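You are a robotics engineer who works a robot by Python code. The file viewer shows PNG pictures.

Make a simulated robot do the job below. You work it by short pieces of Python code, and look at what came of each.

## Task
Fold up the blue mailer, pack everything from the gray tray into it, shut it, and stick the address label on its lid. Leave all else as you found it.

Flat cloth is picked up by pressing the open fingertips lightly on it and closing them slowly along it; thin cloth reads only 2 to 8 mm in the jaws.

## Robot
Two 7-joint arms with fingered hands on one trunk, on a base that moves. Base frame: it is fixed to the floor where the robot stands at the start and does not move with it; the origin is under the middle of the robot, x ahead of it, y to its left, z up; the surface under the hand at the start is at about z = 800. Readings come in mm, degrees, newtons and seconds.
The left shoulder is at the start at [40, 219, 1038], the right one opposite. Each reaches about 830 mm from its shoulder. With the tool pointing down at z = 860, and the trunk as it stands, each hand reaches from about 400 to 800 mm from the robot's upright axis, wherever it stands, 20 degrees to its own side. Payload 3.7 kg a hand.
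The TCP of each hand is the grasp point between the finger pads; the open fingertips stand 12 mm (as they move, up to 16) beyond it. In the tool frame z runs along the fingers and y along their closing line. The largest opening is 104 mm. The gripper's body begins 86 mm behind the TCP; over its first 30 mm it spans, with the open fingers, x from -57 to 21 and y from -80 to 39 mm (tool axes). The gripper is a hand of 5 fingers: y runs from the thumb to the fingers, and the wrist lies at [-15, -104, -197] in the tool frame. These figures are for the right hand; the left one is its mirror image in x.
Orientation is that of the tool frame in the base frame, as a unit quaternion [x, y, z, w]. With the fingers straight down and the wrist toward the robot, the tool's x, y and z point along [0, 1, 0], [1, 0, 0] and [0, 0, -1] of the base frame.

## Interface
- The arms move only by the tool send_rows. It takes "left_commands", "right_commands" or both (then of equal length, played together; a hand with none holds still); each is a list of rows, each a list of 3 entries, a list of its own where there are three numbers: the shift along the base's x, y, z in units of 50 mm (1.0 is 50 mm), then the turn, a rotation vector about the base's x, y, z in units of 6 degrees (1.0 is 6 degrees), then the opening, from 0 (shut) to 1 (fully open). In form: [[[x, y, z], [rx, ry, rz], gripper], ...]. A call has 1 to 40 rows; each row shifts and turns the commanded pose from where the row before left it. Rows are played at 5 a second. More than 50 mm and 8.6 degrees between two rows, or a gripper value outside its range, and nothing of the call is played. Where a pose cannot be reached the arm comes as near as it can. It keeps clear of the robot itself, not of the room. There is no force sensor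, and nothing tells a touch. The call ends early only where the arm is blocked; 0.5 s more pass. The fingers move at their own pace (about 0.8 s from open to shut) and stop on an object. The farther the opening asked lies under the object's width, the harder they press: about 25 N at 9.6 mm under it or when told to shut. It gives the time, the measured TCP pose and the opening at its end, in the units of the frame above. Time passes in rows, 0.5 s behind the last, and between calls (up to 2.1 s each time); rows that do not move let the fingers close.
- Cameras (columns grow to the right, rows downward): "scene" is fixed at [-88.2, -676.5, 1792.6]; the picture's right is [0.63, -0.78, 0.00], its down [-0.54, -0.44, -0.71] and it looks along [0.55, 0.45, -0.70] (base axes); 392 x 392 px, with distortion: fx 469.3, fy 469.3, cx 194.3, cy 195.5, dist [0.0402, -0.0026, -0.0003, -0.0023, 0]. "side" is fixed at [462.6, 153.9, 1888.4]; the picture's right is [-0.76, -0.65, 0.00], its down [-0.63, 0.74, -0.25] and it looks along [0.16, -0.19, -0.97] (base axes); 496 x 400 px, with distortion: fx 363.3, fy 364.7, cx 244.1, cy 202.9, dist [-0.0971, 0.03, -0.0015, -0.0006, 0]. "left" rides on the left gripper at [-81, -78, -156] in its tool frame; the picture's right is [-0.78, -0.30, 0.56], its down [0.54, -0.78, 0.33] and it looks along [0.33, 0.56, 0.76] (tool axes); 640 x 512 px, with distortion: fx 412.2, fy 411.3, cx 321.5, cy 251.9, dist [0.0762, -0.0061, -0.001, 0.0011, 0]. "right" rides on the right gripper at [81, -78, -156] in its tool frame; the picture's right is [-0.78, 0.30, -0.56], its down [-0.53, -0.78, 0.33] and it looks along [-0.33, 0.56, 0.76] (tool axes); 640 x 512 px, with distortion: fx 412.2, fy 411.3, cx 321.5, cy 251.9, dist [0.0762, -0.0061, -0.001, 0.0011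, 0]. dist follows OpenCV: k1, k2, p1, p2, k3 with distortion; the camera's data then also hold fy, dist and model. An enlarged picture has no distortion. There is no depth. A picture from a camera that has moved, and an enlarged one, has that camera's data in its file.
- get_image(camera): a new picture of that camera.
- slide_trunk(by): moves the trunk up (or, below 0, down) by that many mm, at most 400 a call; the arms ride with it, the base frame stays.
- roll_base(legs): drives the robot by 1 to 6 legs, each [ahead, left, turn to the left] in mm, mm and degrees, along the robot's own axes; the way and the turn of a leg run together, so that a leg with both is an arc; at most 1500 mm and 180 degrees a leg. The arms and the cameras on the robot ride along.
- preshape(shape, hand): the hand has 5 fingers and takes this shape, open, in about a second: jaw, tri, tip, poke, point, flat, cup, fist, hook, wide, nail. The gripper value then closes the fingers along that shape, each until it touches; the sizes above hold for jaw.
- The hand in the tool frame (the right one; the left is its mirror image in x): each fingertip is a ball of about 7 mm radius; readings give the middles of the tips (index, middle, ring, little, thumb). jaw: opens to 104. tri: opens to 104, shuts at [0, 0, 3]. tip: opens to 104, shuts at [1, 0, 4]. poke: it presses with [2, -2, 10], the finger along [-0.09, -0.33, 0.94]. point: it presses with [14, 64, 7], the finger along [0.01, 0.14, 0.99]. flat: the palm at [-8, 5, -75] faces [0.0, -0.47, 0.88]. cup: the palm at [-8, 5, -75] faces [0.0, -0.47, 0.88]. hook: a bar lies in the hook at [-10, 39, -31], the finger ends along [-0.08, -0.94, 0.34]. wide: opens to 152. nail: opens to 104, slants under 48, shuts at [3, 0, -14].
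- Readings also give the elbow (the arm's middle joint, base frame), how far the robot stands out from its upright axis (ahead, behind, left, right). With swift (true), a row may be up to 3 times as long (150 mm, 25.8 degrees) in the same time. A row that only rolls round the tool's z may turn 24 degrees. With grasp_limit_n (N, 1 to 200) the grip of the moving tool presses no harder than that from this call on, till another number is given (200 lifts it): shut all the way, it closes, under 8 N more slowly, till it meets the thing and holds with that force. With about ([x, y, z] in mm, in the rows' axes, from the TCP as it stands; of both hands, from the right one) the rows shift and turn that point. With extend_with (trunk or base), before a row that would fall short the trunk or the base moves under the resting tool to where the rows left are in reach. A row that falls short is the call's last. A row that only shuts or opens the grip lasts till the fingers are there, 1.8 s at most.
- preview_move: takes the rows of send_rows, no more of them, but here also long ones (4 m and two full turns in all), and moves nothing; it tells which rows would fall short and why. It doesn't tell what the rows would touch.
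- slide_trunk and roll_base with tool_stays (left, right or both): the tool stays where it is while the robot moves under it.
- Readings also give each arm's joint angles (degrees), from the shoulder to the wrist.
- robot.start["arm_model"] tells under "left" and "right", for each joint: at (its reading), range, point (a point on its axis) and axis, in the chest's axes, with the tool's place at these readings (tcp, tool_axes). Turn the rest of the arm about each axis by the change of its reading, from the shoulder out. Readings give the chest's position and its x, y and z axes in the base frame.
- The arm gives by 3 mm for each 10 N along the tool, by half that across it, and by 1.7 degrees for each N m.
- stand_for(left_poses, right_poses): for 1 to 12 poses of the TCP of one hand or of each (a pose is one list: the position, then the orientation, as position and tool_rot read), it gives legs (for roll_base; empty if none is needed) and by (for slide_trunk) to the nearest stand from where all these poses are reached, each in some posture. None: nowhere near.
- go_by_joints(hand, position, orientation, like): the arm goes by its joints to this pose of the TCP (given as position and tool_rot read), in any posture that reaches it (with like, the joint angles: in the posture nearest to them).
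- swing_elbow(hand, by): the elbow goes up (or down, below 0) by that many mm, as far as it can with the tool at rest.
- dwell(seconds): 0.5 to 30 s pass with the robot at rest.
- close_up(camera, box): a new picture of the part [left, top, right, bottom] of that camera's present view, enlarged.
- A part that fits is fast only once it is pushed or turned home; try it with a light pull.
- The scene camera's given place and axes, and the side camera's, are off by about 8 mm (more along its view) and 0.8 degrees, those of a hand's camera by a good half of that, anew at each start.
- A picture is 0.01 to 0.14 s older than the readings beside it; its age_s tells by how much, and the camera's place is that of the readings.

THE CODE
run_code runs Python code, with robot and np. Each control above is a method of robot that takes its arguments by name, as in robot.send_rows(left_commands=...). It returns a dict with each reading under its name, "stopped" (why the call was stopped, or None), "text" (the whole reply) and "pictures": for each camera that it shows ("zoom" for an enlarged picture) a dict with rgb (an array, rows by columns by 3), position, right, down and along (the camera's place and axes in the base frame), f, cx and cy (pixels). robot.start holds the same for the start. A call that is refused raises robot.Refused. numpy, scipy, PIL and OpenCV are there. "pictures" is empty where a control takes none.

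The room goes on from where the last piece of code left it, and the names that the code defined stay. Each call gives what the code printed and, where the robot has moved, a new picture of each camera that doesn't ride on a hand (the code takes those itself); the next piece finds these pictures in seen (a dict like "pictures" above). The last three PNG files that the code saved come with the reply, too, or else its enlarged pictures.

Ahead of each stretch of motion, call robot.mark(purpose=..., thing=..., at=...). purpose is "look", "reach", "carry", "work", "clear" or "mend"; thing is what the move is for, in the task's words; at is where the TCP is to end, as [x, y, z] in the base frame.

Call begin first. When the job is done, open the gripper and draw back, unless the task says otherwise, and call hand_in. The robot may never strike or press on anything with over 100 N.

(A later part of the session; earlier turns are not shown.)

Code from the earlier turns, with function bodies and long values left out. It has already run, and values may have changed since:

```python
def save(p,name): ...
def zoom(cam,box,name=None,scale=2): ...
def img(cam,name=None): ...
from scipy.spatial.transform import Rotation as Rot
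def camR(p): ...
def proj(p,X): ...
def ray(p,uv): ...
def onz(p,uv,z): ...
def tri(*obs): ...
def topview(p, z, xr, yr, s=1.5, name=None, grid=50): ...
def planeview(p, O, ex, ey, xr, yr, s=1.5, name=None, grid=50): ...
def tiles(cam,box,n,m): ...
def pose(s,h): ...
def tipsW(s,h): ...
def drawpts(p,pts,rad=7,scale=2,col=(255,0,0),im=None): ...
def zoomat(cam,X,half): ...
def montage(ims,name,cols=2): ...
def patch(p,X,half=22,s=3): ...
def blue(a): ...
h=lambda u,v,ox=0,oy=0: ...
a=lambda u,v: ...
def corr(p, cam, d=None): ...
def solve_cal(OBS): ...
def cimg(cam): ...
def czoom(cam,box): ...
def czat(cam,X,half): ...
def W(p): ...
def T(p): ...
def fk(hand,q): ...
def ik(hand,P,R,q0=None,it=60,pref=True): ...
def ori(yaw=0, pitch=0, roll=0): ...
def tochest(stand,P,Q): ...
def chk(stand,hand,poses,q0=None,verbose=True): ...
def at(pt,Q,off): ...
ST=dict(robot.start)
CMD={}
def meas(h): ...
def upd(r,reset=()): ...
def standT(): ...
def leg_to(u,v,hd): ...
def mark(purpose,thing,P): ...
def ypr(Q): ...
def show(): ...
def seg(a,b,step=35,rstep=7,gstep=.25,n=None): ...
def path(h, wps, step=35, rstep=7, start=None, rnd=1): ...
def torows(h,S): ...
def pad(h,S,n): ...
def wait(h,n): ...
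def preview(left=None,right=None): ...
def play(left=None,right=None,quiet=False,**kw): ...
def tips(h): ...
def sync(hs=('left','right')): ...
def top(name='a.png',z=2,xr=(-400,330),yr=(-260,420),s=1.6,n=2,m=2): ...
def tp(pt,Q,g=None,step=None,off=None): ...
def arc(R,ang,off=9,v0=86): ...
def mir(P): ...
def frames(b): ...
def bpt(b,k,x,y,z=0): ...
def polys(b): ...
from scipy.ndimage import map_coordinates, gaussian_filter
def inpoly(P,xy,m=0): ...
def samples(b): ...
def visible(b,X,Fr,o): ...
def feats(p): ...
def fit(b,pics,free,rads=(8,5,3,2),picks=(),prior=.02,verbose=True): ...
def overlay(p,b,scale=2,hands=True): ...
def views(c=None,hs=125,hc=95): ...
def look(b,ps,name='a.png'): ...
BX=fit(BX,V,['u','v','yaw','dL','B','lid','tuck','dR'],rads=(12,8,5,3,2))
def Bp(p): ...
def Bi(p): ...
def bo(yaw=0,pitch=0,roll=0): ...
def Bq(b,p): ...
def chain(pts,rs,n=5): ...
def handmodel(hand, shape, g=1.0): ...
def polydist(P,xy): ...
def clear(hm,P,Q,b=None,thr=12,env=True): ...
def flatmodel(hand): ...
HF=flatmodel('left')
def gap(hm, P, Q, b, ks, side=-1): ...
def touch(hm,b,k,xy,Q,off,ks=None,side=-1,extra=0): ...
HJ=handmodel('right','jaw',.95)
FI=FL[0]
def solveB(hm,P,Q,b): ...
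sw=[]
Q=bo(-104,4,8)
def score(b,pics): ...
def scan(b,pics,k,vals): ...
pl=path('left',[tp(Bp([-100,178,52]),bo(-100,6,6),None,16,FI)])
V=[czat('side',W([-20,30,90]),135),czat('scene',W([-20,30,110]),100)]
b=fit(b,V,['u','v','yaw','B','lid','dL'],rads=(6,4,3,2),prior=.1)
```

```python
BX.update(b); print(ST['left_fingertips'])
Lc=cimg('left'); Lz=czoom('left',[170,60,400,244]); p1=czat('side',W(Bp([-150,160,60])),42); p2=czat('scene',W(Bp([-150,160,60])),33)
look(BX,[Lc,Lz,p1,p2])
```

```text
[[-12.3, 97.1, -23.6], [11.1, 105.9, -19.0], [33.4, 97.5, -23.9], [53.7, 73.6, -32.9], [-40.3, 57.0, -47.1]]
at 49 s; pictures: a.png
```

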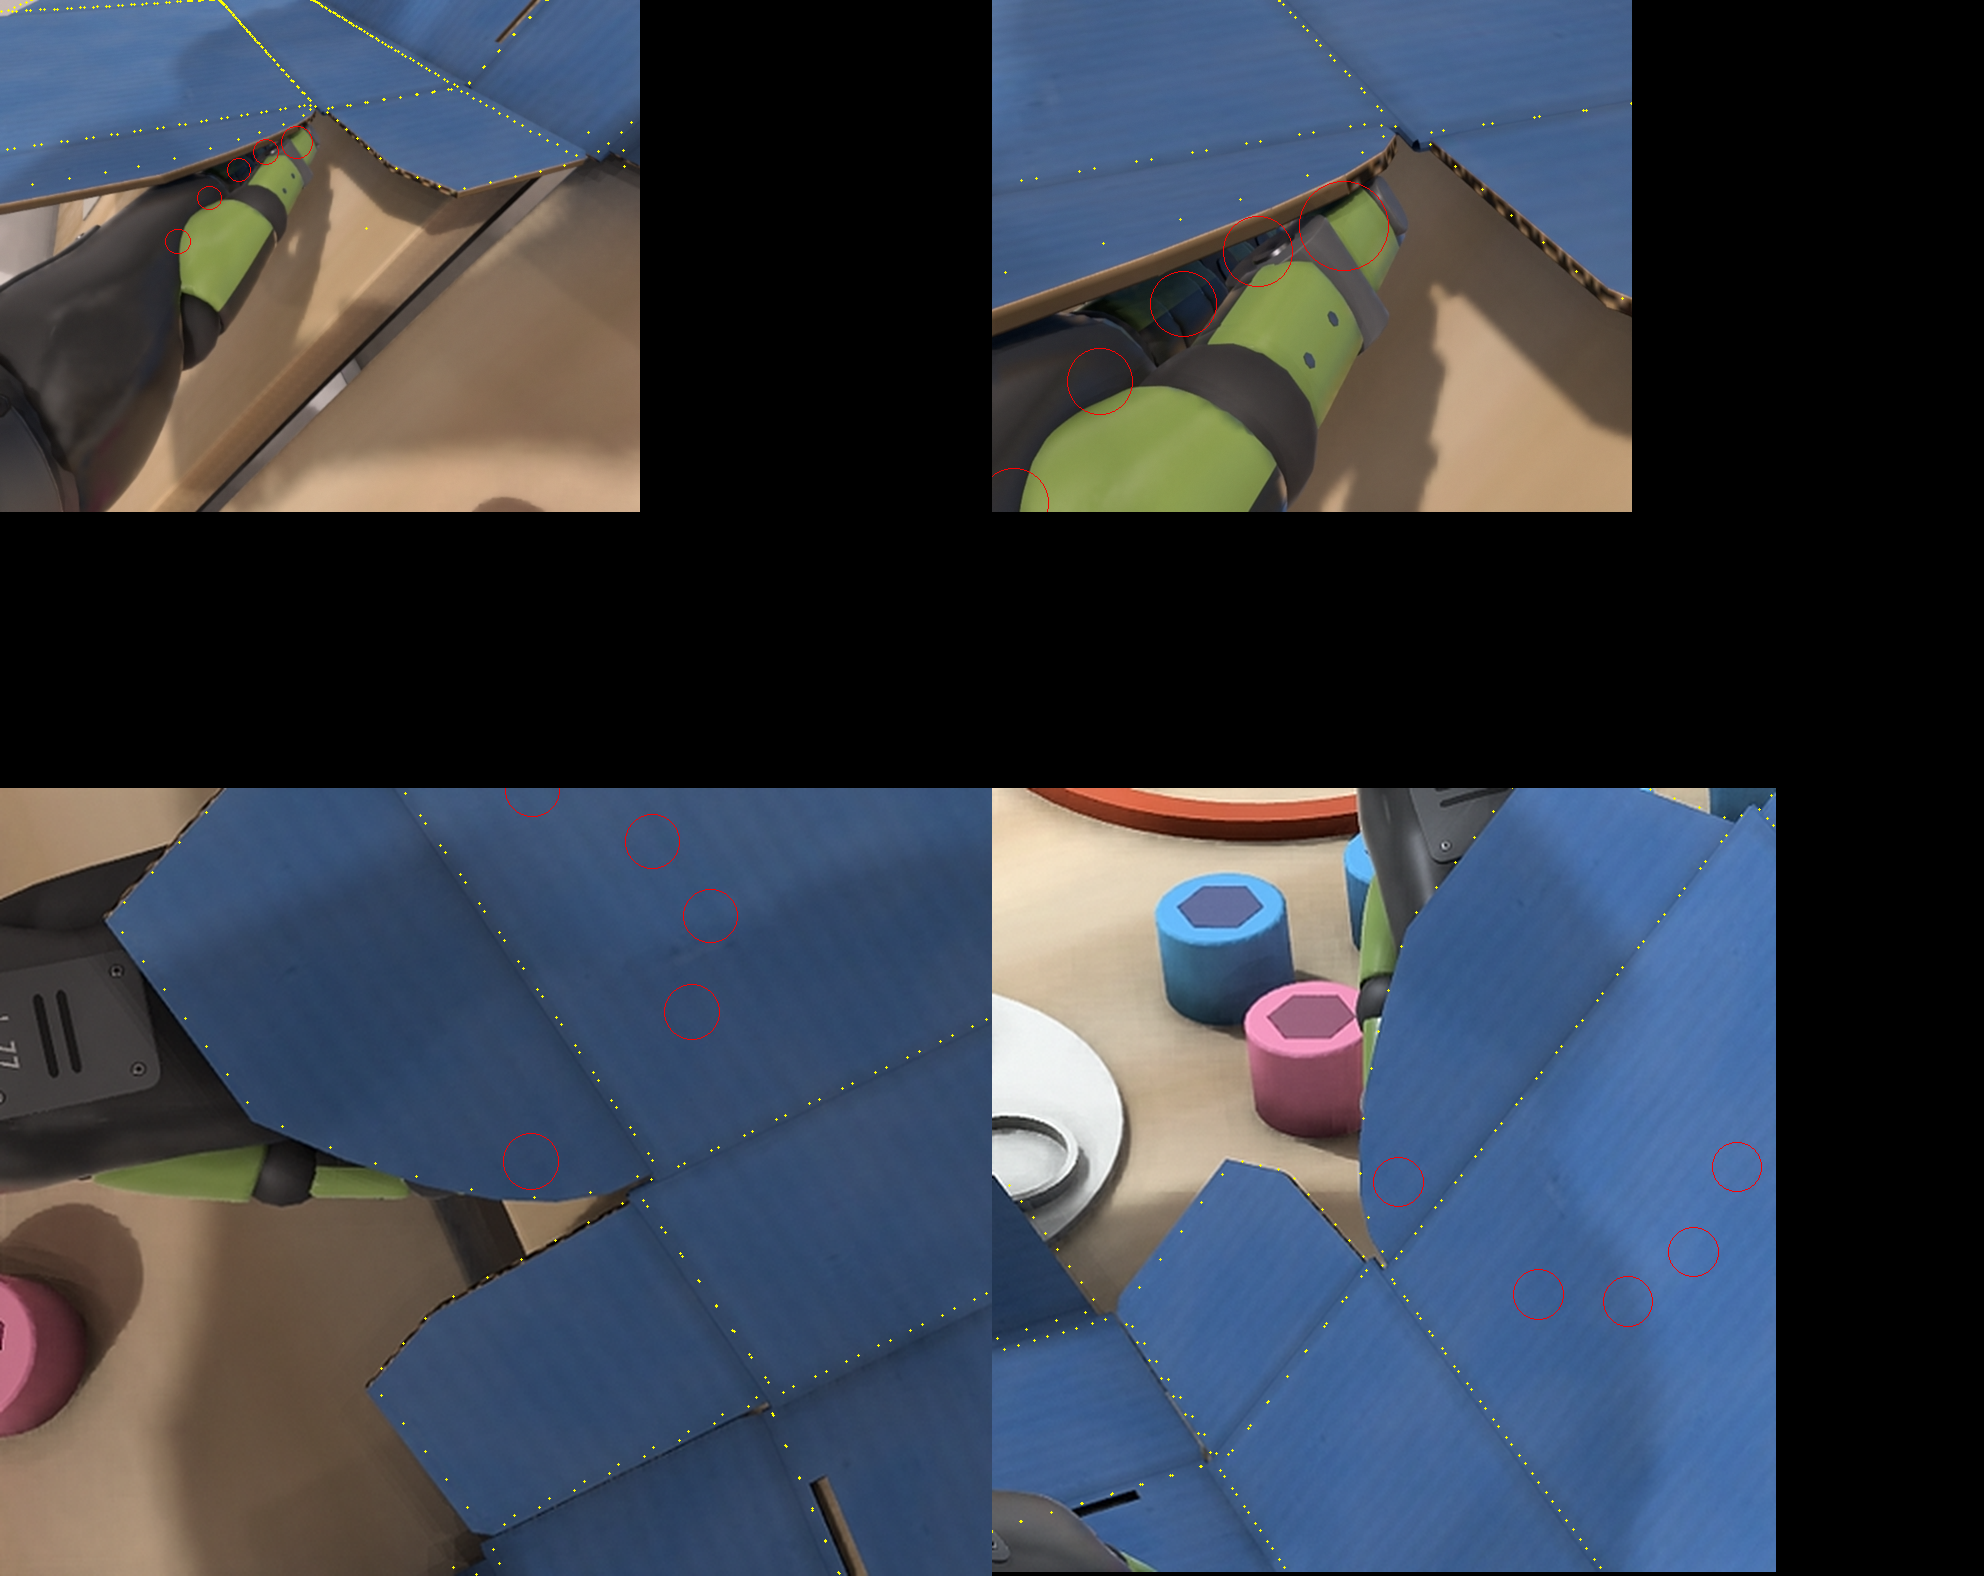

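```python
HS=handmodel('right','jaw',0); THR=np.array([0,-8,3.])
for o in ((25,30,0),(25,38,0),(35,38,0),(35,45,0)):
    P,Q=at(Bp([-50,-66,11]),bo(*o),THR)
    for ang in (140,146,152):
        bb=dict(BX); bb.update(B=ang,lid=0,dL=12); print(o,ang,[c for c in clear(HS,P,Q,bb,6,True) if 'thumb/floor' not in c])
    chk(standT(),'right',[('hold',(P,Q))],q0=ST['right_joint angles'])
sw=[]
for ang,xy,o in ((52,(-75,205),(-100,8,14)),(70,(-55,185),(-103,7,17)),(90,(-45,165),(-104,6,16)),(108,(-42,152),(-104,5,14)),(124,(-42,150),(-104,3,12)),(136,(-45,150),(-102,0,10)),(147,(-45,152),(-100,-3,8)),(158,(-45,152),(-98,-5,6)),(168,(-45,152),(-98,-5,5)),(176,(-45,152),(-98,-5,5))):
    b=dict(BX); b.update(B=ang,lid=0,dL=12); Q=bo(*o)
    P=touch(HF,b,'B',xy,Q,FI,['B','lid']); sw.append((P,Q))
    print(ang,Bi(P+Q.apply(FI)).round(0),clear(HF,P,Q,b,6))
```

```text
(25, 30, 0) 140 ['thumb/table 3']
(25, 30, 0) 146 ['middle/lid+ -0', 'ring/lid+ 2', 'little/lid+ 5', 'palm/lid+ -5', 'thumb/table 3']
(25, 30, 0) 152 ['index/lid+ -8', 'middle/lid- -7', 'ring/lid- -9', 'little/lid- -11', 'palm/lid+ -15', 'wrist/lid+ -5', 'palm/tuck+ -2', 'wrist/tuck+ -24', 'thumb/table 3']
right hold err 0.0 margin 23 [ 12.  32. -60. 121.  -8. -37.  37.] elbow [ 105. -370. -270.] wrist [ 235. -108. -251.]
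(25, 38, 0) 140 ['thumb/table 3']
(25, 38, 0) 146 ['middle/lid+ 1', 'ring/lid+ 3', 'palm/lid+ 2', 'thumb/table 3']
(25, 38, 0) 152 ['index/lid+ -2', 'middle/lid- -11', 'ring/lid+ -11', 'little/lid+ -7', 'palm/lid- -14', 'wrist/tuck+ 2', 'thumb/table 3']
right hold err 0.0 margin 26 [  5.  31. -56. 118. -20. -25.  43.] elbow [  72. -370. -276.] wrist [ 224. -119. -277.]
(35, 38, 0) 140 ['thumb/table 3']
(35, 38, 0) 146 ['middle/lid+ 1', 'ring/lid+ 2', 'little/lid+ 5', 'palm/lid+ -2', 'thumb/table 3']
(35, 38, 0) 152 ['index/lid+ -2', 'middle/lid- -10', 'ring/lid- -9', 'little/lid+ -10', 'palm/lid+ -15', 'wrist/lid+ 1', 'wrist/tuck+ -8', 'thumb/table 3']
right hold err 0.0 margin 28 [ 12.  36. -60. 116.   0. -16.  30.] elbow [ 106. -393. -256.] wrist [ 252. -139. -277.]
(35, 45, 0) 140 ['thumb/table 3']
(35, 45, 0) 146 ['middle/lid+ 3', 'ring/lid+ 4', 'palm/lid+ 5', 'thumb/table 3']
(35, 45, 0) 152 ['index/lid+ 2', 'middle/lid+ -11', 'ring/lid+ -11', 'little/lid+ -7', 'palm/lid+ -14', 'thumb/table 3']
right hold err 0.0 margin 32 [  6.  35. -55. 112.  -8.  -5.  33.] elbow [  79. -387. -265.] wrist [ 245. -148. -302.]
52 [-75. 185.  75.] ['thumb/lid- 0', 'thumb/dL- 0']
70 [-55. 150.  83.] ['thumb/lid- 0', 'thumb/dL- 0']
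90 [-45. 115.  80.] ['thumb/B- 5', 'thumb/lid- -0', 'thumb/dL- 2']
108 [-42.  89.  72.] ['thumb/B- 2', 'thumb/lid- -0', 'thumb/dL- 5']
124 [-42.  65.  64.] ['thumb/B- 4', 'thumb/lid- -0']
136 [-45.  48.  54.] ['index/B- 4', 'thumb/lid- 0']
147 [-45.  35.  44.] ['index/B- -0', 'index/lid- 6', 'thumb/lid- 4']
158 [-45.  28.  34.] ['index/B- -0', 'middle/B- 3', 'index/lid- 6']
168 [-45.  23.  24.] ['index/B- 1', 'middle/B- 0']
176 [-45.  21.  18.] ['middle/floor+ 3', 'index/B- 4', 'middle/B- -0', 'middle/table 6']
at 49 s; pictures: none, as the robot has not moved
```

```python
Ph,Qh=at(Bp([-50,-73,6.5]),bo(32,40,0),THR)
pr=path('right',[(CMD['right'][0]+[0,0,14],None,.9,14),(Ph+[8,5,24],bo(25,22),.3,25),(Ph+[0,0,11],Qh,0,15),(Ph,Qh,0,4)])
pl=wait('left',len(pr))+path('left',[(P,Q,None,18) for P,Q in sw[:4]],rstep=5)
pl+=path('left',[(P,Q,None,11) for P,Q in sw[4:7]],rstep=5,start=pl[-1])
rr=preview(left=pl,right=pr)
if 'every row' in rr['text']:
    mark('work','blue mailer',pl[-1][0]); play(left=pl,right=pr); print(Bi(tips('right')).round(1), ST['left_fingertips'])
    V=[czat('side',W([-20,-70,60]),135),czat('scene',W([-20,-70,60]),100)]
    b=dict(BX); b.update(lid=0); b=scan(b,V,'B',np.arange(110,160,2.)); print(b['B'])
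    b=fit(b,V,['u','v','yaw','B','lid'],rads=(9,6,4,3,2),prior=.1); look(b,V)
```

```text
preview 30 every row is in reach
left fingertips at the last pose, as now bent (base frame): [[664.0, 254.0, 843.0], [679.0, 233.0, 841.0], [701.0, 228.0, 849.0], [730.0, 238.0, 862.0], [660.0, 303.0, 864.0]]
right fingertips at the last pose, as now bent (base frame): [[615.0, 315.0, 847.0], [618.0, 298.0, 849.0], [619.0, 282.0, 850.0], [608.0, 265.0, 864.0], [529.0, 297.0, 776.0]]
left P [-145.6   10.1   25.6] ypr [-102.5   -2.9    8.2] w 0.1 flat dev [1.4 0.8 0.3] 0.3deg q [43, 46, -56, 101, 76, -61, -44]
right P [ -64.8 -132.3   13.8] ypr [29.3 40.  -0.3] w 0.2 jaw dev [ 1.1 -2.3 -0.1] 0.3deg q [5, 35, -55, 116, -10, -15, 34]
stand [-166.6 -472.   -21.5  149.6] t 55.4
[[-58.9 -68.1  14.5]
 [-43.8 -62.9  13.5]
 [-29.4 -54.5  16.5]
 [-13.9 -51.9  26.9]
 [-50.8 -70.   13.2]] [[-12.3, 97.1, -23.6], [11.1, 105.9, -19.0], [33.4, 97.5, -23.9], [53.7, 73.6, -32.9], [-41.1, 57.1, -47.0]]
138.0
{'u': -9.6, 'v': -58.7, 'yaw': -3.4, 'B': 140.7, 'lid': -0.5} med res 0.45
at 55 s; pictures: scene, side, a.png
```

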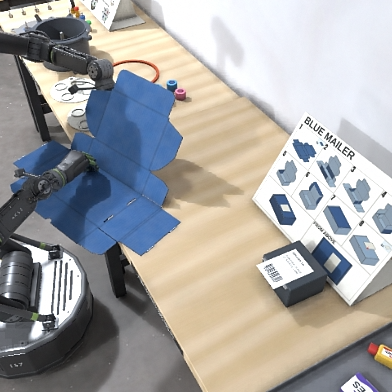

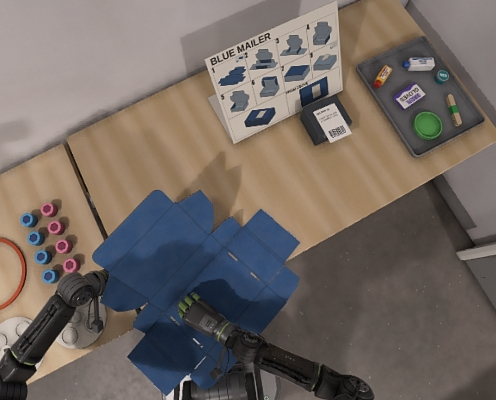

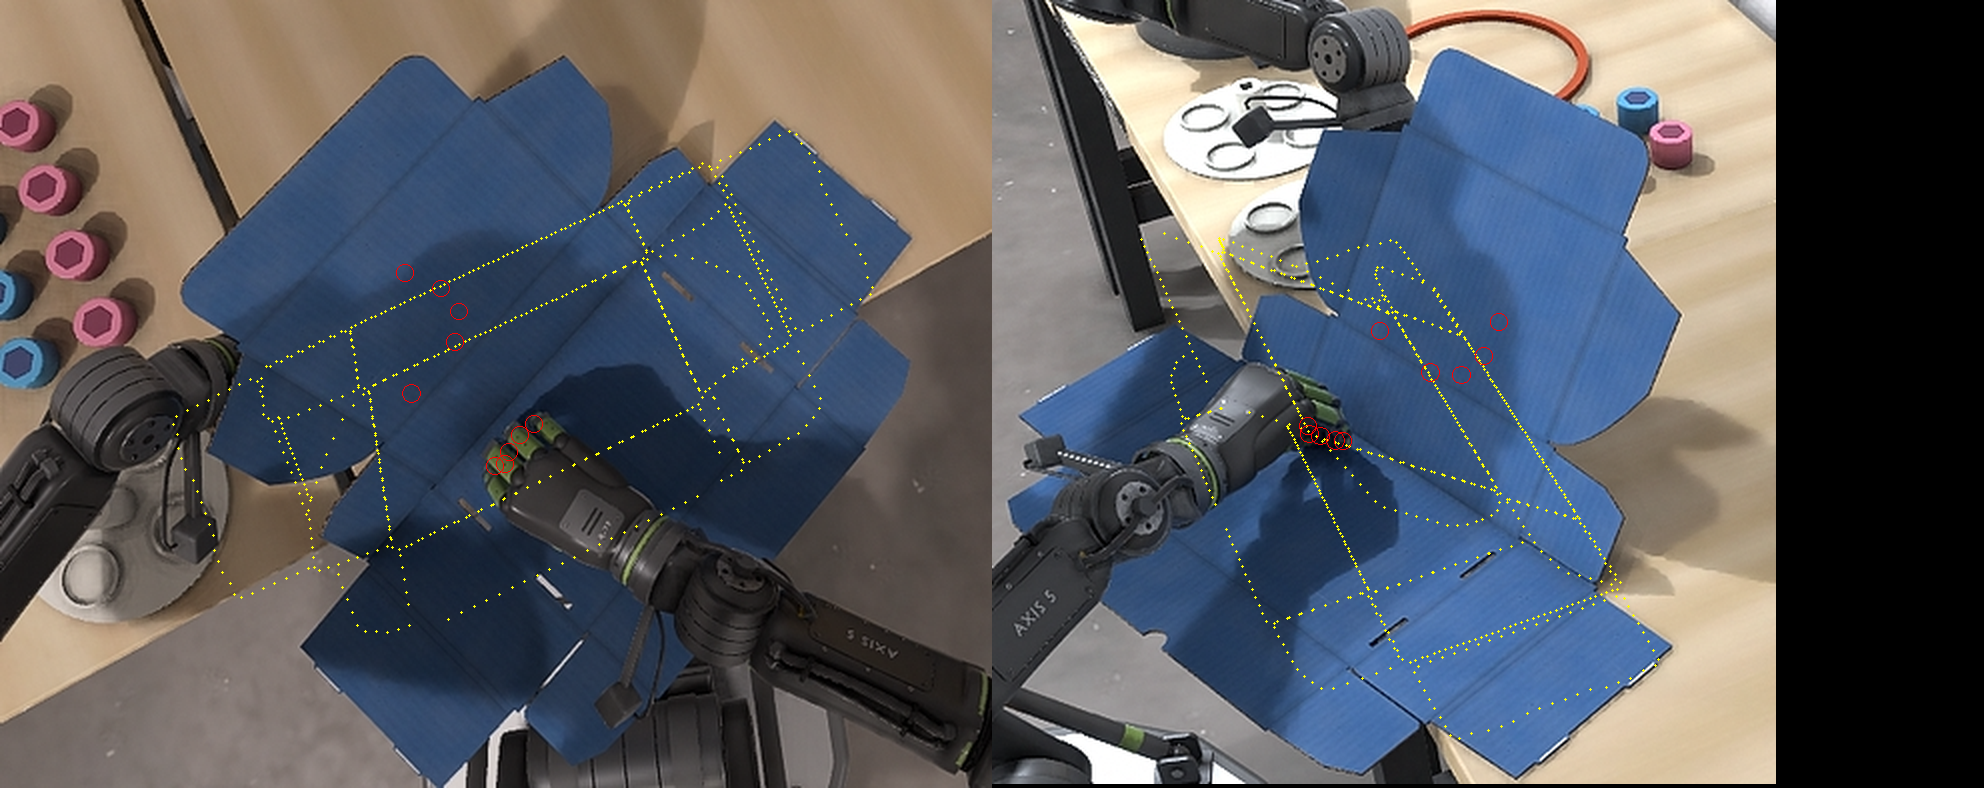

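```python
print(ST['right_fingertips'], tips('right').round(1))
ps=V[0]
A_=T(onz(ps,h(679,287),802));B_=T(onz(ps,h(556,592),802));C_=T(onz(ps,h(755,357),802));D_=T(onz(ps,h(476,513),802))
c=(A_+B_+C_+D_)/4; d=A_+C_-B_-D_; print(c,np.degrees(np.arctan2(d[1],d[0])))
b=dict(BX); b.update(u=c[0],v=c[1],yaw=np.degrees(np.arctan2(d[1],d[0])),lid=0,dL=12)
V=[czat('side',W([0,-100,40]),135),czat('scene',W([0,-100,60]),105)]
b=scan(b,V,'B',np.arange(30,90,2.)); print(b['B'])
b=fit(b,V,['u','v','yaw','B','lid','dL','rx','ry','z'],rads=(9,6,4,3,2),prior=.1); look(b,V); print(clear(HF,*meas('left'),b,15))
```

```text
[[4.8, 6.0, 4.1], [-10.8, 2.6, 2.6], [-27.4, 4.1, 0.1], [-42.0, 6.2, -11.7], [-1.1, 0.6, 1.3]] [[ -72.5 -128.4   14.5]
 [ -57.2 -123.8   13.5]
 [ -42.5 -116.1   16.5]
 [ -26.9 -114.2   26.9]
 [ -64.5 -130.7   13.2]]
[  28.16410806 -154.67476201    2.        ] 19.852043689898803
54.0
{'u': 29.3, 'v': -154.3, 'yaw': 19.9, 'B': 56.5, 'lid': -1.9, 'dL': 11.7, 'rx': -0.9, 'ry': -0.1, 'z': 0.1} med res 0.45
['thumb/B- 5', 'thumb/lid- 2', 'palm/lid- 8', 'wrist/lid- 4', 'wrist/tuck- 10', 'thumb/dL- 3', 'palm/dL- 8', 'wrist/dL- -11', 'cam/dL- 1']
at 55 s; pictures: a.png
```

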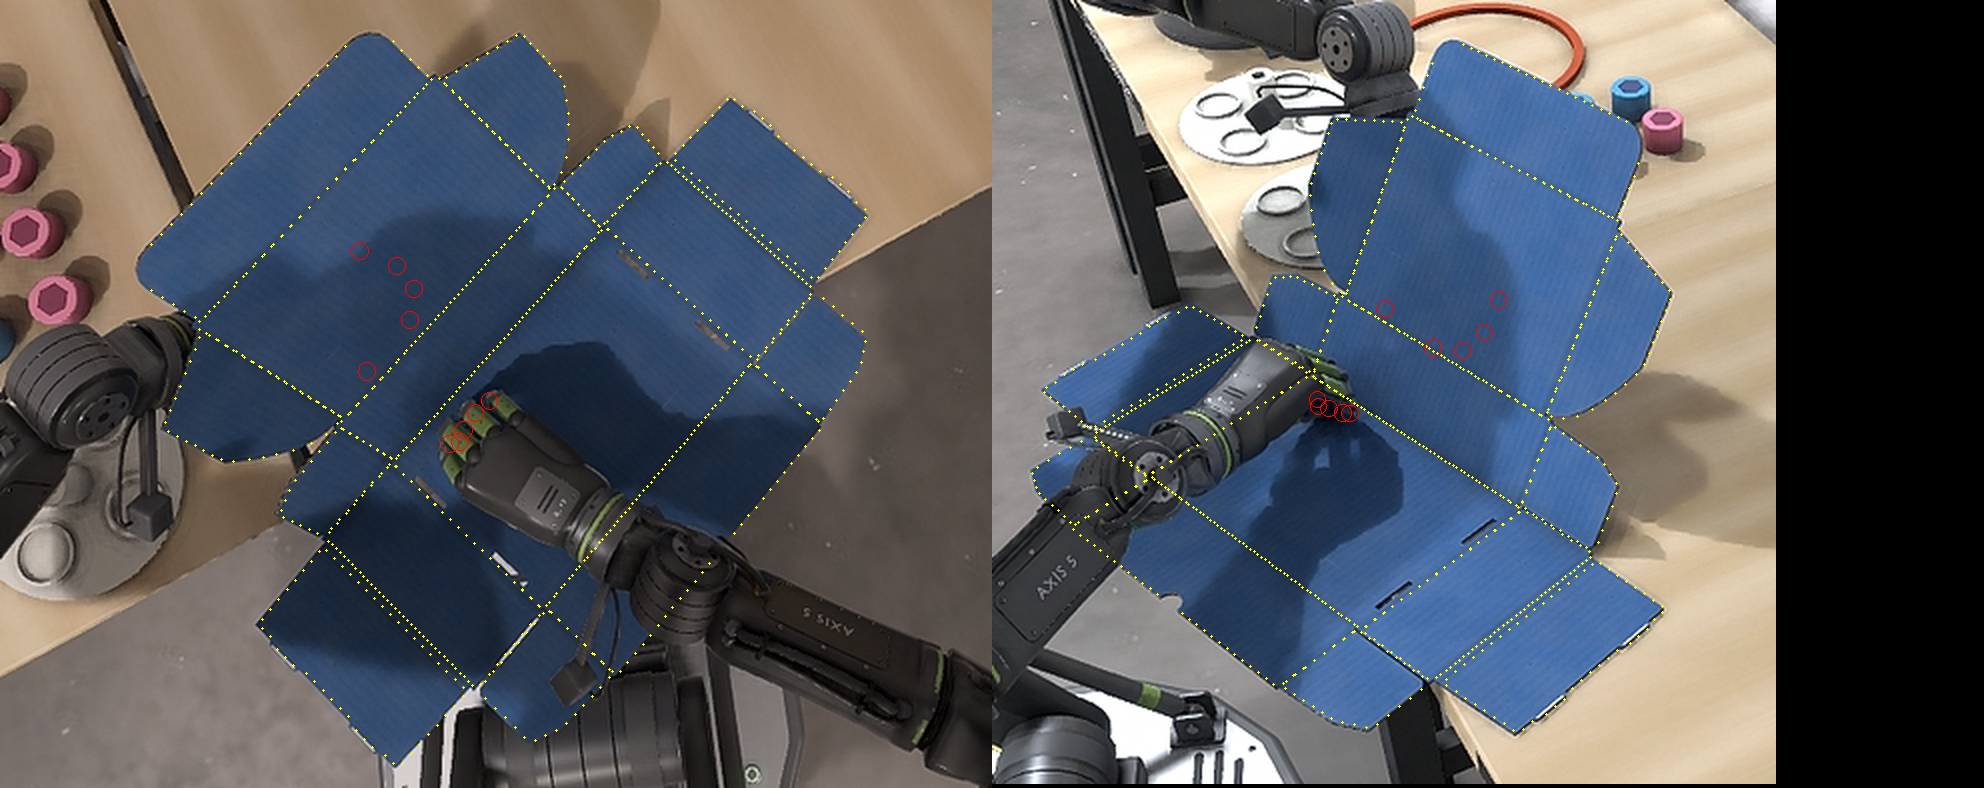

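```python
b.update(rx=0,ry=0,z=0); BX.update(b); b0=dict(BX); b1=dict(BX); b1.update(u=5,v=-60,yaw=0,B=46)
def Zr(a_): return Rot.from_euler('z',a_,degrees=True)
def rel(b,P,Q): return Zr(-b['yaw']).apply(P-[b['u'],b['v'],0]),Zr(-b['yaw'])*Q
def unrel(b,P,Q): return Bq(b,P),Zr(b['yaw'])*Q
MS=np.array([-10.8,2.6,2.6])
Pl0,Ql0=rel(b0,*CMD['left'])
bb=dict(b1); bb.update(B=43); Qe=ori(-97,8,14); Pe=touch(HF,bb,'lid',(-70,205),Qe,FI,['B','lid','dL']); Pl1,Ql1=rel(b1,Pe,Qe)
wl=[];wr=[]
for t in np.linspace(0,1,10):
    b={k:b0[k]+(b1[k]-b0[k])*t for k in b0}; s=min(1,.25+t*1.2)
    Pl,Ql=unrel(b,Pl0+(Pl1-Pl0)*s,Rot.from_rotvec((Ql1*Ql0.inv()).as_rotvec()*s)*Ql0)
    Pr,Qr_=at(Bq(b,[-70,83,12.5]),ori(b['yaw']+2,40,0),MS)
    wl.append((Pl,Ql,None,40)); wr.append((Pr,Qr_,None,16))
    print(round(t,2),round(b['B']),clear(HF,Pl,Ql,b,4),clear(HS,Pr,Qr_,b,1,False))
pr=path('right',wr,rnd=0); n0=len(pr)-9
pl=seg((*CMD['left'],1),(*wl[0][:2],1),n=n0)+[(w[0],w[1],1) for w in wl[1:]]
print(len(pr),len(pl)); preview(left=pl,right=pr);
```

```text
0.0 57 ['wrist/dL- -3'] ['thumb/floor+ -5', 'index/B+ -2', 'middle/B+ -2', 'ring/B+ 1']
0.11 55 ['wrist/dL- -4'] ['thumb/floor+ -5', 'index/B+ -1', 'middle/B+ -2']
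0.22 54 ['wrist/dL- -3'] ['thumb/floor+ -5', 'index/B+ -1', 'middle/B+ -2']
0.33 53 ['wrist/dL- 2'] ['thumb/floor+ -5', 'index/B+ -1', 'middle/B+ -1']
0.44 52 [] ['thumb/floor+ -5', 'index/B+ -1', 'middle/B+ -1']
0.56 51 [] ['thumb/floor+ -5', 'index/B+ -1', 'middle/B+ -1']
0.67 50 [] ['thumb/floor+ -5', 'index/B+ -0', 'middle/B+ -1']
0.78 48 [] ['thumb/floor+ -5', 'index/B+ -0', 'middle/B+ -1']
0.89 47 [] ['thumb/floor+ -5', 'index/B+ 0', 'middle/B+ -0']
1.0 46 [] ['thumb/floor+ -5', 'index/B+ 0', 'middle/B+ -0']
11 11
preview 11 every row is in reach
left fingertips at the last pose, as now bent (base frame): [[822.0, 204.0, 851.0], [838.0, 184.0, 853.0], [860.0, 182.0, 862.0], [889.0, 196.0, 872.0], [814.0, 257.0, 861.0]]
right fingertips at the last pose, as now bent (base frame): [[721.0, 260.0, 813.0], [714.0, 246.0, 813.0], [708.0, 231.0, 816.0], [696.0, 218.0, 826.0], [714.0, 257.0, 812.0]]
at 55 s; pictures: scene, side
```

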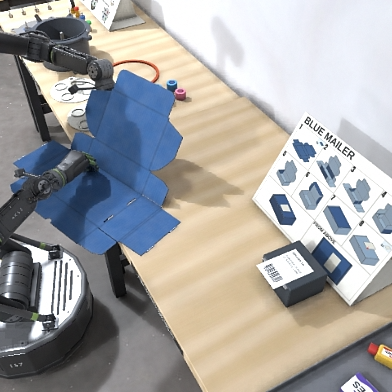

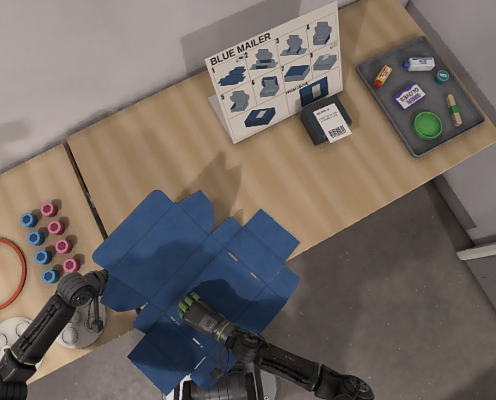

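```python
pr=[(P+[0,0,.8],Q,g) for P,Q,g in pr]
mark('mend','blue mailer',pr[-1][0]); play(left=pl,right=pr)
V=[czat('side',W([0,30,60]),135),czat('scene',W([0,30,80]),105)]
def search(b,pics,rng,n=250,rounds=4,seed=0):
    r=np.random.default_rng(seed); best=dict(b); sb=score(best,pics)
    for j in range(rounds):
        c=dict(best)
        for i in range(n):
            t={**(c if j==0 else best)}
            for k,s in rng.items(): t[k]=t[k]+r.uniform(-1,1)*s*.5**j
            s_=score(t,pics)
            if s_>sb: sb,best=s_,t
    print('score %.2f'%sb); return best
b=search(b1,V,dict(u=25,v=12,yaw=8,B=10))
b=fit(b,V,['u','v','yaw','B','lid','dL'],rads=(6,4,3,2),prior=.1); look(b,V); print(clear(HF,*meas('left'),b,15))
```

```text
left P [-153.6  171.6   17. ] ypr [-97.1   7.8  13.8] w 0.1 flat dev [0.7 0.2 0.2] 0.2deg q [51, 35, -48, 59, 95, -59, -81]
right P [-74.6  19.9  13.3] ypr [ 2.  39.9 -0.2] w 0.2 jaw dev [ 1.1  0.9 -0.3] 0.3deg q [5, -2, -40, 94, -37, -28, 39]
stand [-166.6 -472.   -21.5  149.8] t 58.8
score 0.54
{'u': -5.8, 'v': -63.0, 'yaw': -4.3, 'B': 44.8, 'lid': -0.7, 'dL': 15.6} med res 0.39
['thumb/lid- 5', 'thumb/dL- 5', 'palm/dL- 3']
at 59 s; pictures: scene, side, a.png
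```

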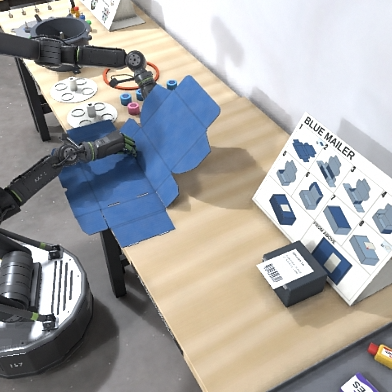

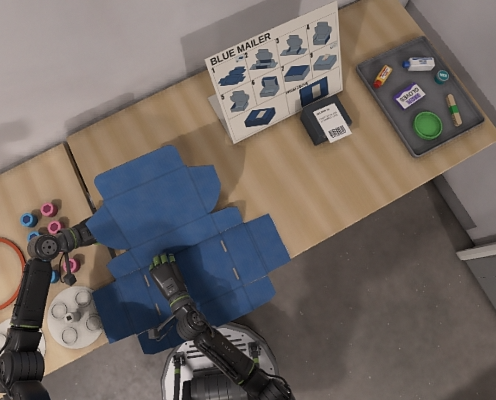

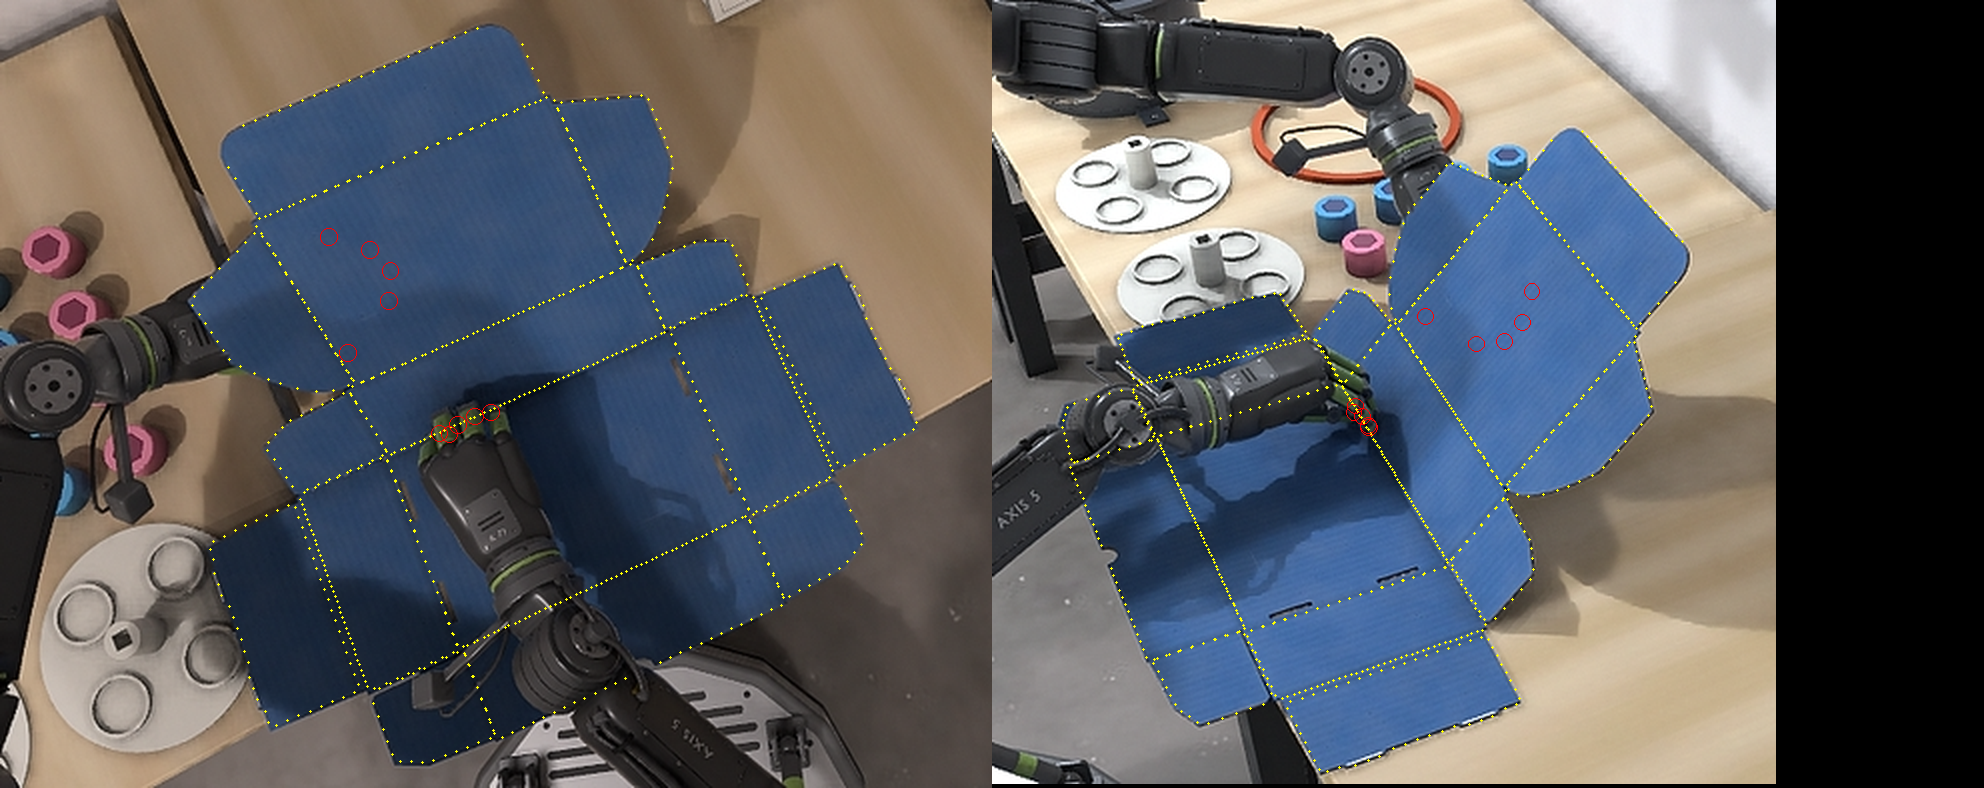

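```python
BX.update(b)
Ph,Qh=at(Bp([-62,-66,3.5]),bo(30,38,0),MS)
pr=path('right',[(CMD['right'][0]+[0,-25,8],None,0,25),(Ph+[0,0,16],Qh,0,35),(Ph,Qh,0,5)])
mark('reach','blue mailer',Ph); play(right=pr); print(Bi(tips('right')).round(1),ST['right_fingertips'])
```

```text
left P [-153.1  170.4   17.8] ypr [-97.1   7.8  13.8] w 0.1 flat dev [ 1.1 -1.   1. ] 0.2deg q [51, 35, -48, 58, 95, -59, -82]
right P [ -80.2 -133.4   11.1] ypr [25.6 38.7 -0.1] w 0.2 jaw dev [ 0.6 -1.2  7.2] 0.7deg q [1, 30, -53, 117, -15, -20, 34]
stand [-166.5 -472.1  -21.5  149.4] t 61.1
[[-77.6 -72.1  11. ]
 [-61.6 -66.   11.3]
 [-46.7 -59.2  13.7]
 [-31.2 -57.   24.2]
 [-68.9 -74.5  12.1]] [[5.8, 5.8, 4.7], [-11.1, 3.9, 2.9], [-27.4, 4.1, 0.1], [-42.0, 6.2, -11.7], [-0.6, 1.5, -0.1]]
at 61 s; pictures: scene, side
```

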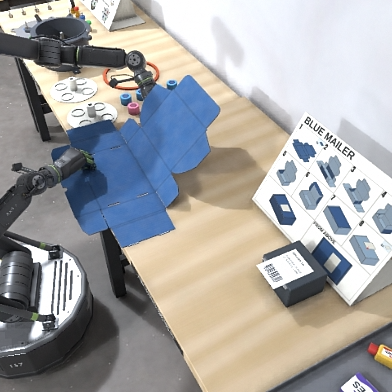

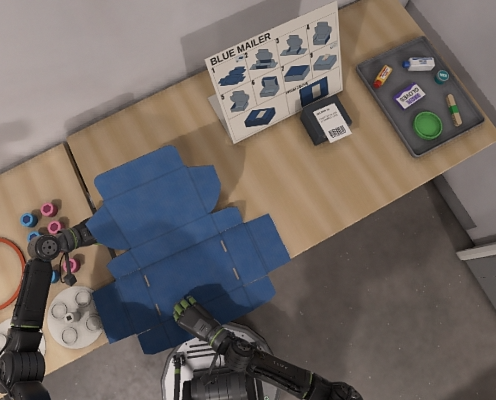

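```python
def sweepB(lst):
    sw=[]
    for ang,xy,o in lst:
        b=dict(BX); b.update(B=ang,lid=0,dL=12); Q=bo(*o)
        sw.append((touch(HF,b,'B',xy,Q,FI,['B','lid']),Q))
    return sw
sw=sweepB(((52,(-60,205),(-96,8,14)),(70,(-40,185),(-102,7,17)),(90,(-30,165),(-104,6,16)),(110,(-28,152),(-104,5,14))))
pl=path('left',[(P,Q,None,18) for P,Q in sw],rstep=5)
mark('work','blue mailer',pl[-1][0]); play(left=pl); print(ST['left_fingertips'])
V=[czat('side',W([0,-30,60]),135),czat('scene',W([0,-30,100]),105)]
b=dict(BX); b.update(B=106,lid=0,dL=12); b=search(b,V,dict(u=10,v=10,yaw=5,B=10),150)
b=fit(b,V,['u','v','yaw','B','lid'],rads=(6,4,3,2),prior=.1); look(b,V)
```

```text
left P [-109.    72.9   41.7] ypr [-108.3    5.1   13.8] w 0.1 flat dev [ 1.8 -0.1  0.4] 0.2deg q [48, 39, -53, 83, 89, -60, -68]
right P [ -81.  -132.2   11.2] ypr [25.6 38.8 -0.1] w 0.2 jaw dev [-0.2 -0.   7.3] 0.8deg q [1, 30, -53, 117, -15, -20, 34]
stand [-166.6 -472.   -21.5  151.2] t 63.5
[[-12.3, 97.1, -23.6], [11.1, 105.9, -19.0], [33.4, 97.5, -23.9], [55.0, 74.7, -33.0], [-37.6, 58.4, -47.3]]
score 0.64
{'u': -5.9, 'v': -63.6, 'yaw': -4.3, 'B': 108.7, 'lid': 2.4} med res 0.46
at 64 s; pictures: scene, side, a.png
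```

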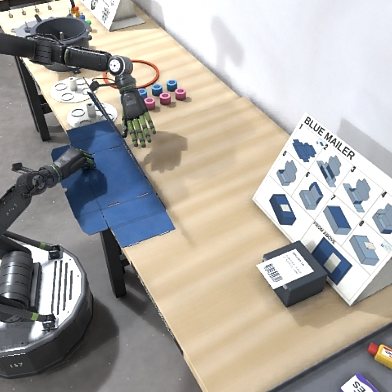

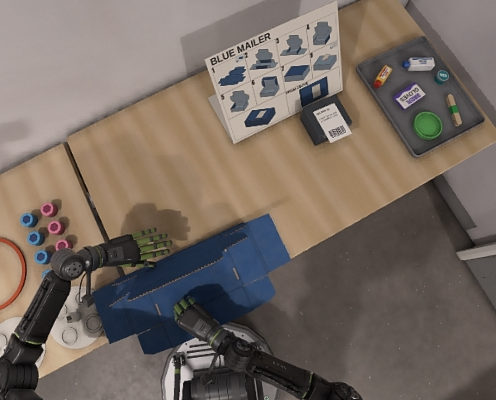

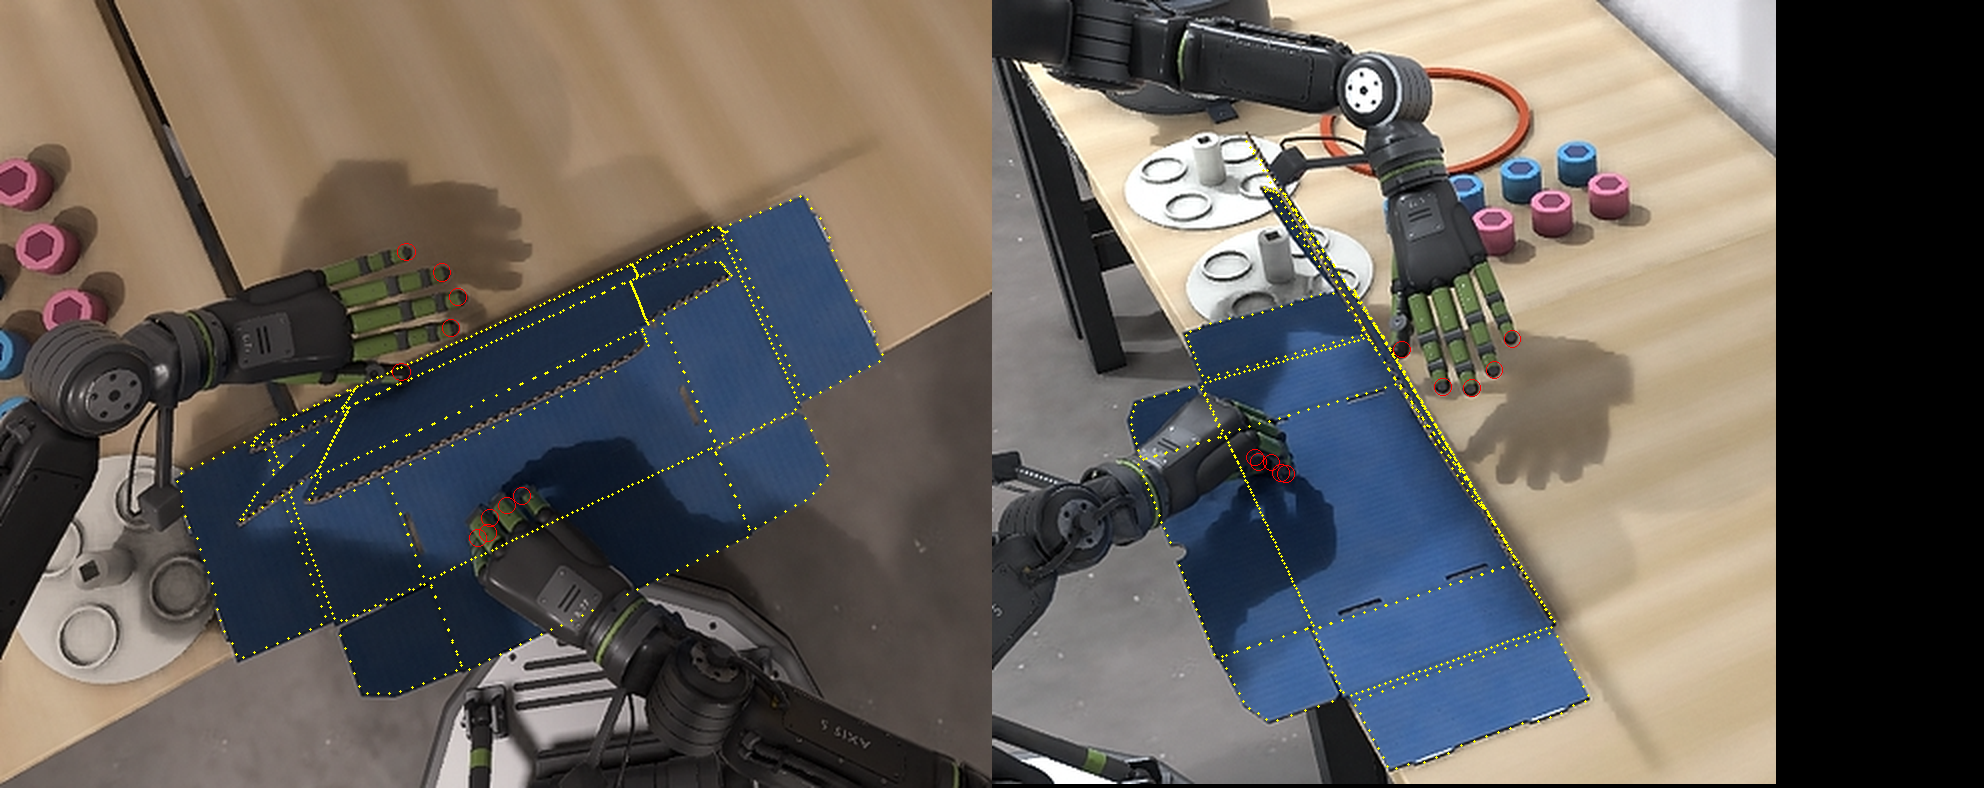

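```python
BX.update(b)
swA=sweepB(((124,(-36,152),(-104,3,12)),(136,(-45,154),(-102,0,10)),(146,(-48,156),(-100,-3,8))))
swB=sweepB(((149,(-48,156),(-100,-3,8)),(153,(-48,156),(-99,-4,7)),(160,(-48,156),(-98,-5,6)),(168,(-48,156),(-98,-5,5)),(178,(-48,156),(-98,-5,5))))
ex=[at(Bp(p),bo(*o),MS) for p,o in (([-62,-66,13],(30,39,0)),([-35,-105,14],(33,40,0)),([40,-160,15],(42,40,0)),([120,-190,18],(52,38,0)),([185,-200,22],(58,36,0)))]
for (P,Q),angs in zip(ex,((146,),(149,153),(153,160),(160,168),(168,178))):
    for ang in angs:
        bb=dict(BX); bb.update(B=ang,lid=0,dL=12); print(ang,[c for c in clear(HS,P,Q,bb,8,False) if 'thumb/f' not in c and 'thumb/F' not in c])
pr=path('right',[(P,Q,None,30) for P,Q in ex]); preview(right=pr)
pl=path('left',[(P,Q,None,11) for P,Q in swA],rstep=5)
mark('work','blue mailer',pl[-1][0]); play(left=pl); print(ST['left_fingertips'])
V=[czat('side',W([0,-80,60]),135),czat('scene',W([0,-80,60]),105)]
b=dict(BX); b.update(B=145,lid=0,dL=12); b=search(b,V,dict(u=8,v=8,yaw=4,B=8),100)
b=fit(b,V,['u','v','yaw','B','lid'],rads=(6,4,3,2),prior=.1); look(b,V)
```

```text
146 ['index/floor+ 5', 'middle/floor+ 5']
149 ['index/F+ 6', 'middle/F+ 6']
153 ['index/F+ 6', 'middle/F+ 6', 'palm/lid+ 7']
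153 ['index/F+ 8', 'middle/F+ 7']
160 ['index/F+ 8', 'middle/F+ 7', 'middle/lid+ 6', 'ring/lid+ 6', 'little/lid+ 7', 'palm/lid+ 7', 'middle/tuck+ 4', 'ring/tuck+ 3', 'little/tuck+ 6', 'palm/tuck+ -5']
160 []
168 ['index/tuck- -8', 'middle/tuck+ -7', 'ring/tuck- -2']
168 []
178 []
preview 13 every row is in reach
right fingertips at the last pose, as now bent (base frame): [[344.0, 157.0, 822.0], [355.0, 143.0, 823.0], [360.0, 127.0, 825.0], [363.0, 111.0, 836.0], [345.0, 148.0, 824.0]]
left P [-143.1   13.2   32.2] ypr [-103.4   -2.1    7.5] w 0.1 flat dev [-0.1  2.7  3.8] 1.2deg q [45, 46, -56, 99, 78, -62, -45]
right P [ -82.7 -132.4   11.4] ypr [25.6 38.9 -0.1] w 0.2 jaw dev [-1.9 -0.3  7.5] 0.9deg q [0, 30, -53, 117, -15, -20, 34]
stand [-166.6 -472.   -21.5  151.2] t 65.9
[[-11.4, 96.3, -24.1], [11.1, 105.9, -19.0], [33.4, 97.5, -23.9], [55.5, 72.1, -32.8], [-35.7, 57.9, -46.7]]
score 0.56
{'u': -6.7, 'v': -64.1, 'yaw': -4.2, 'B': 141.5, 'lid': 4.3} med res 0.37
at 66 s; pictures: scene, side, a.png
```

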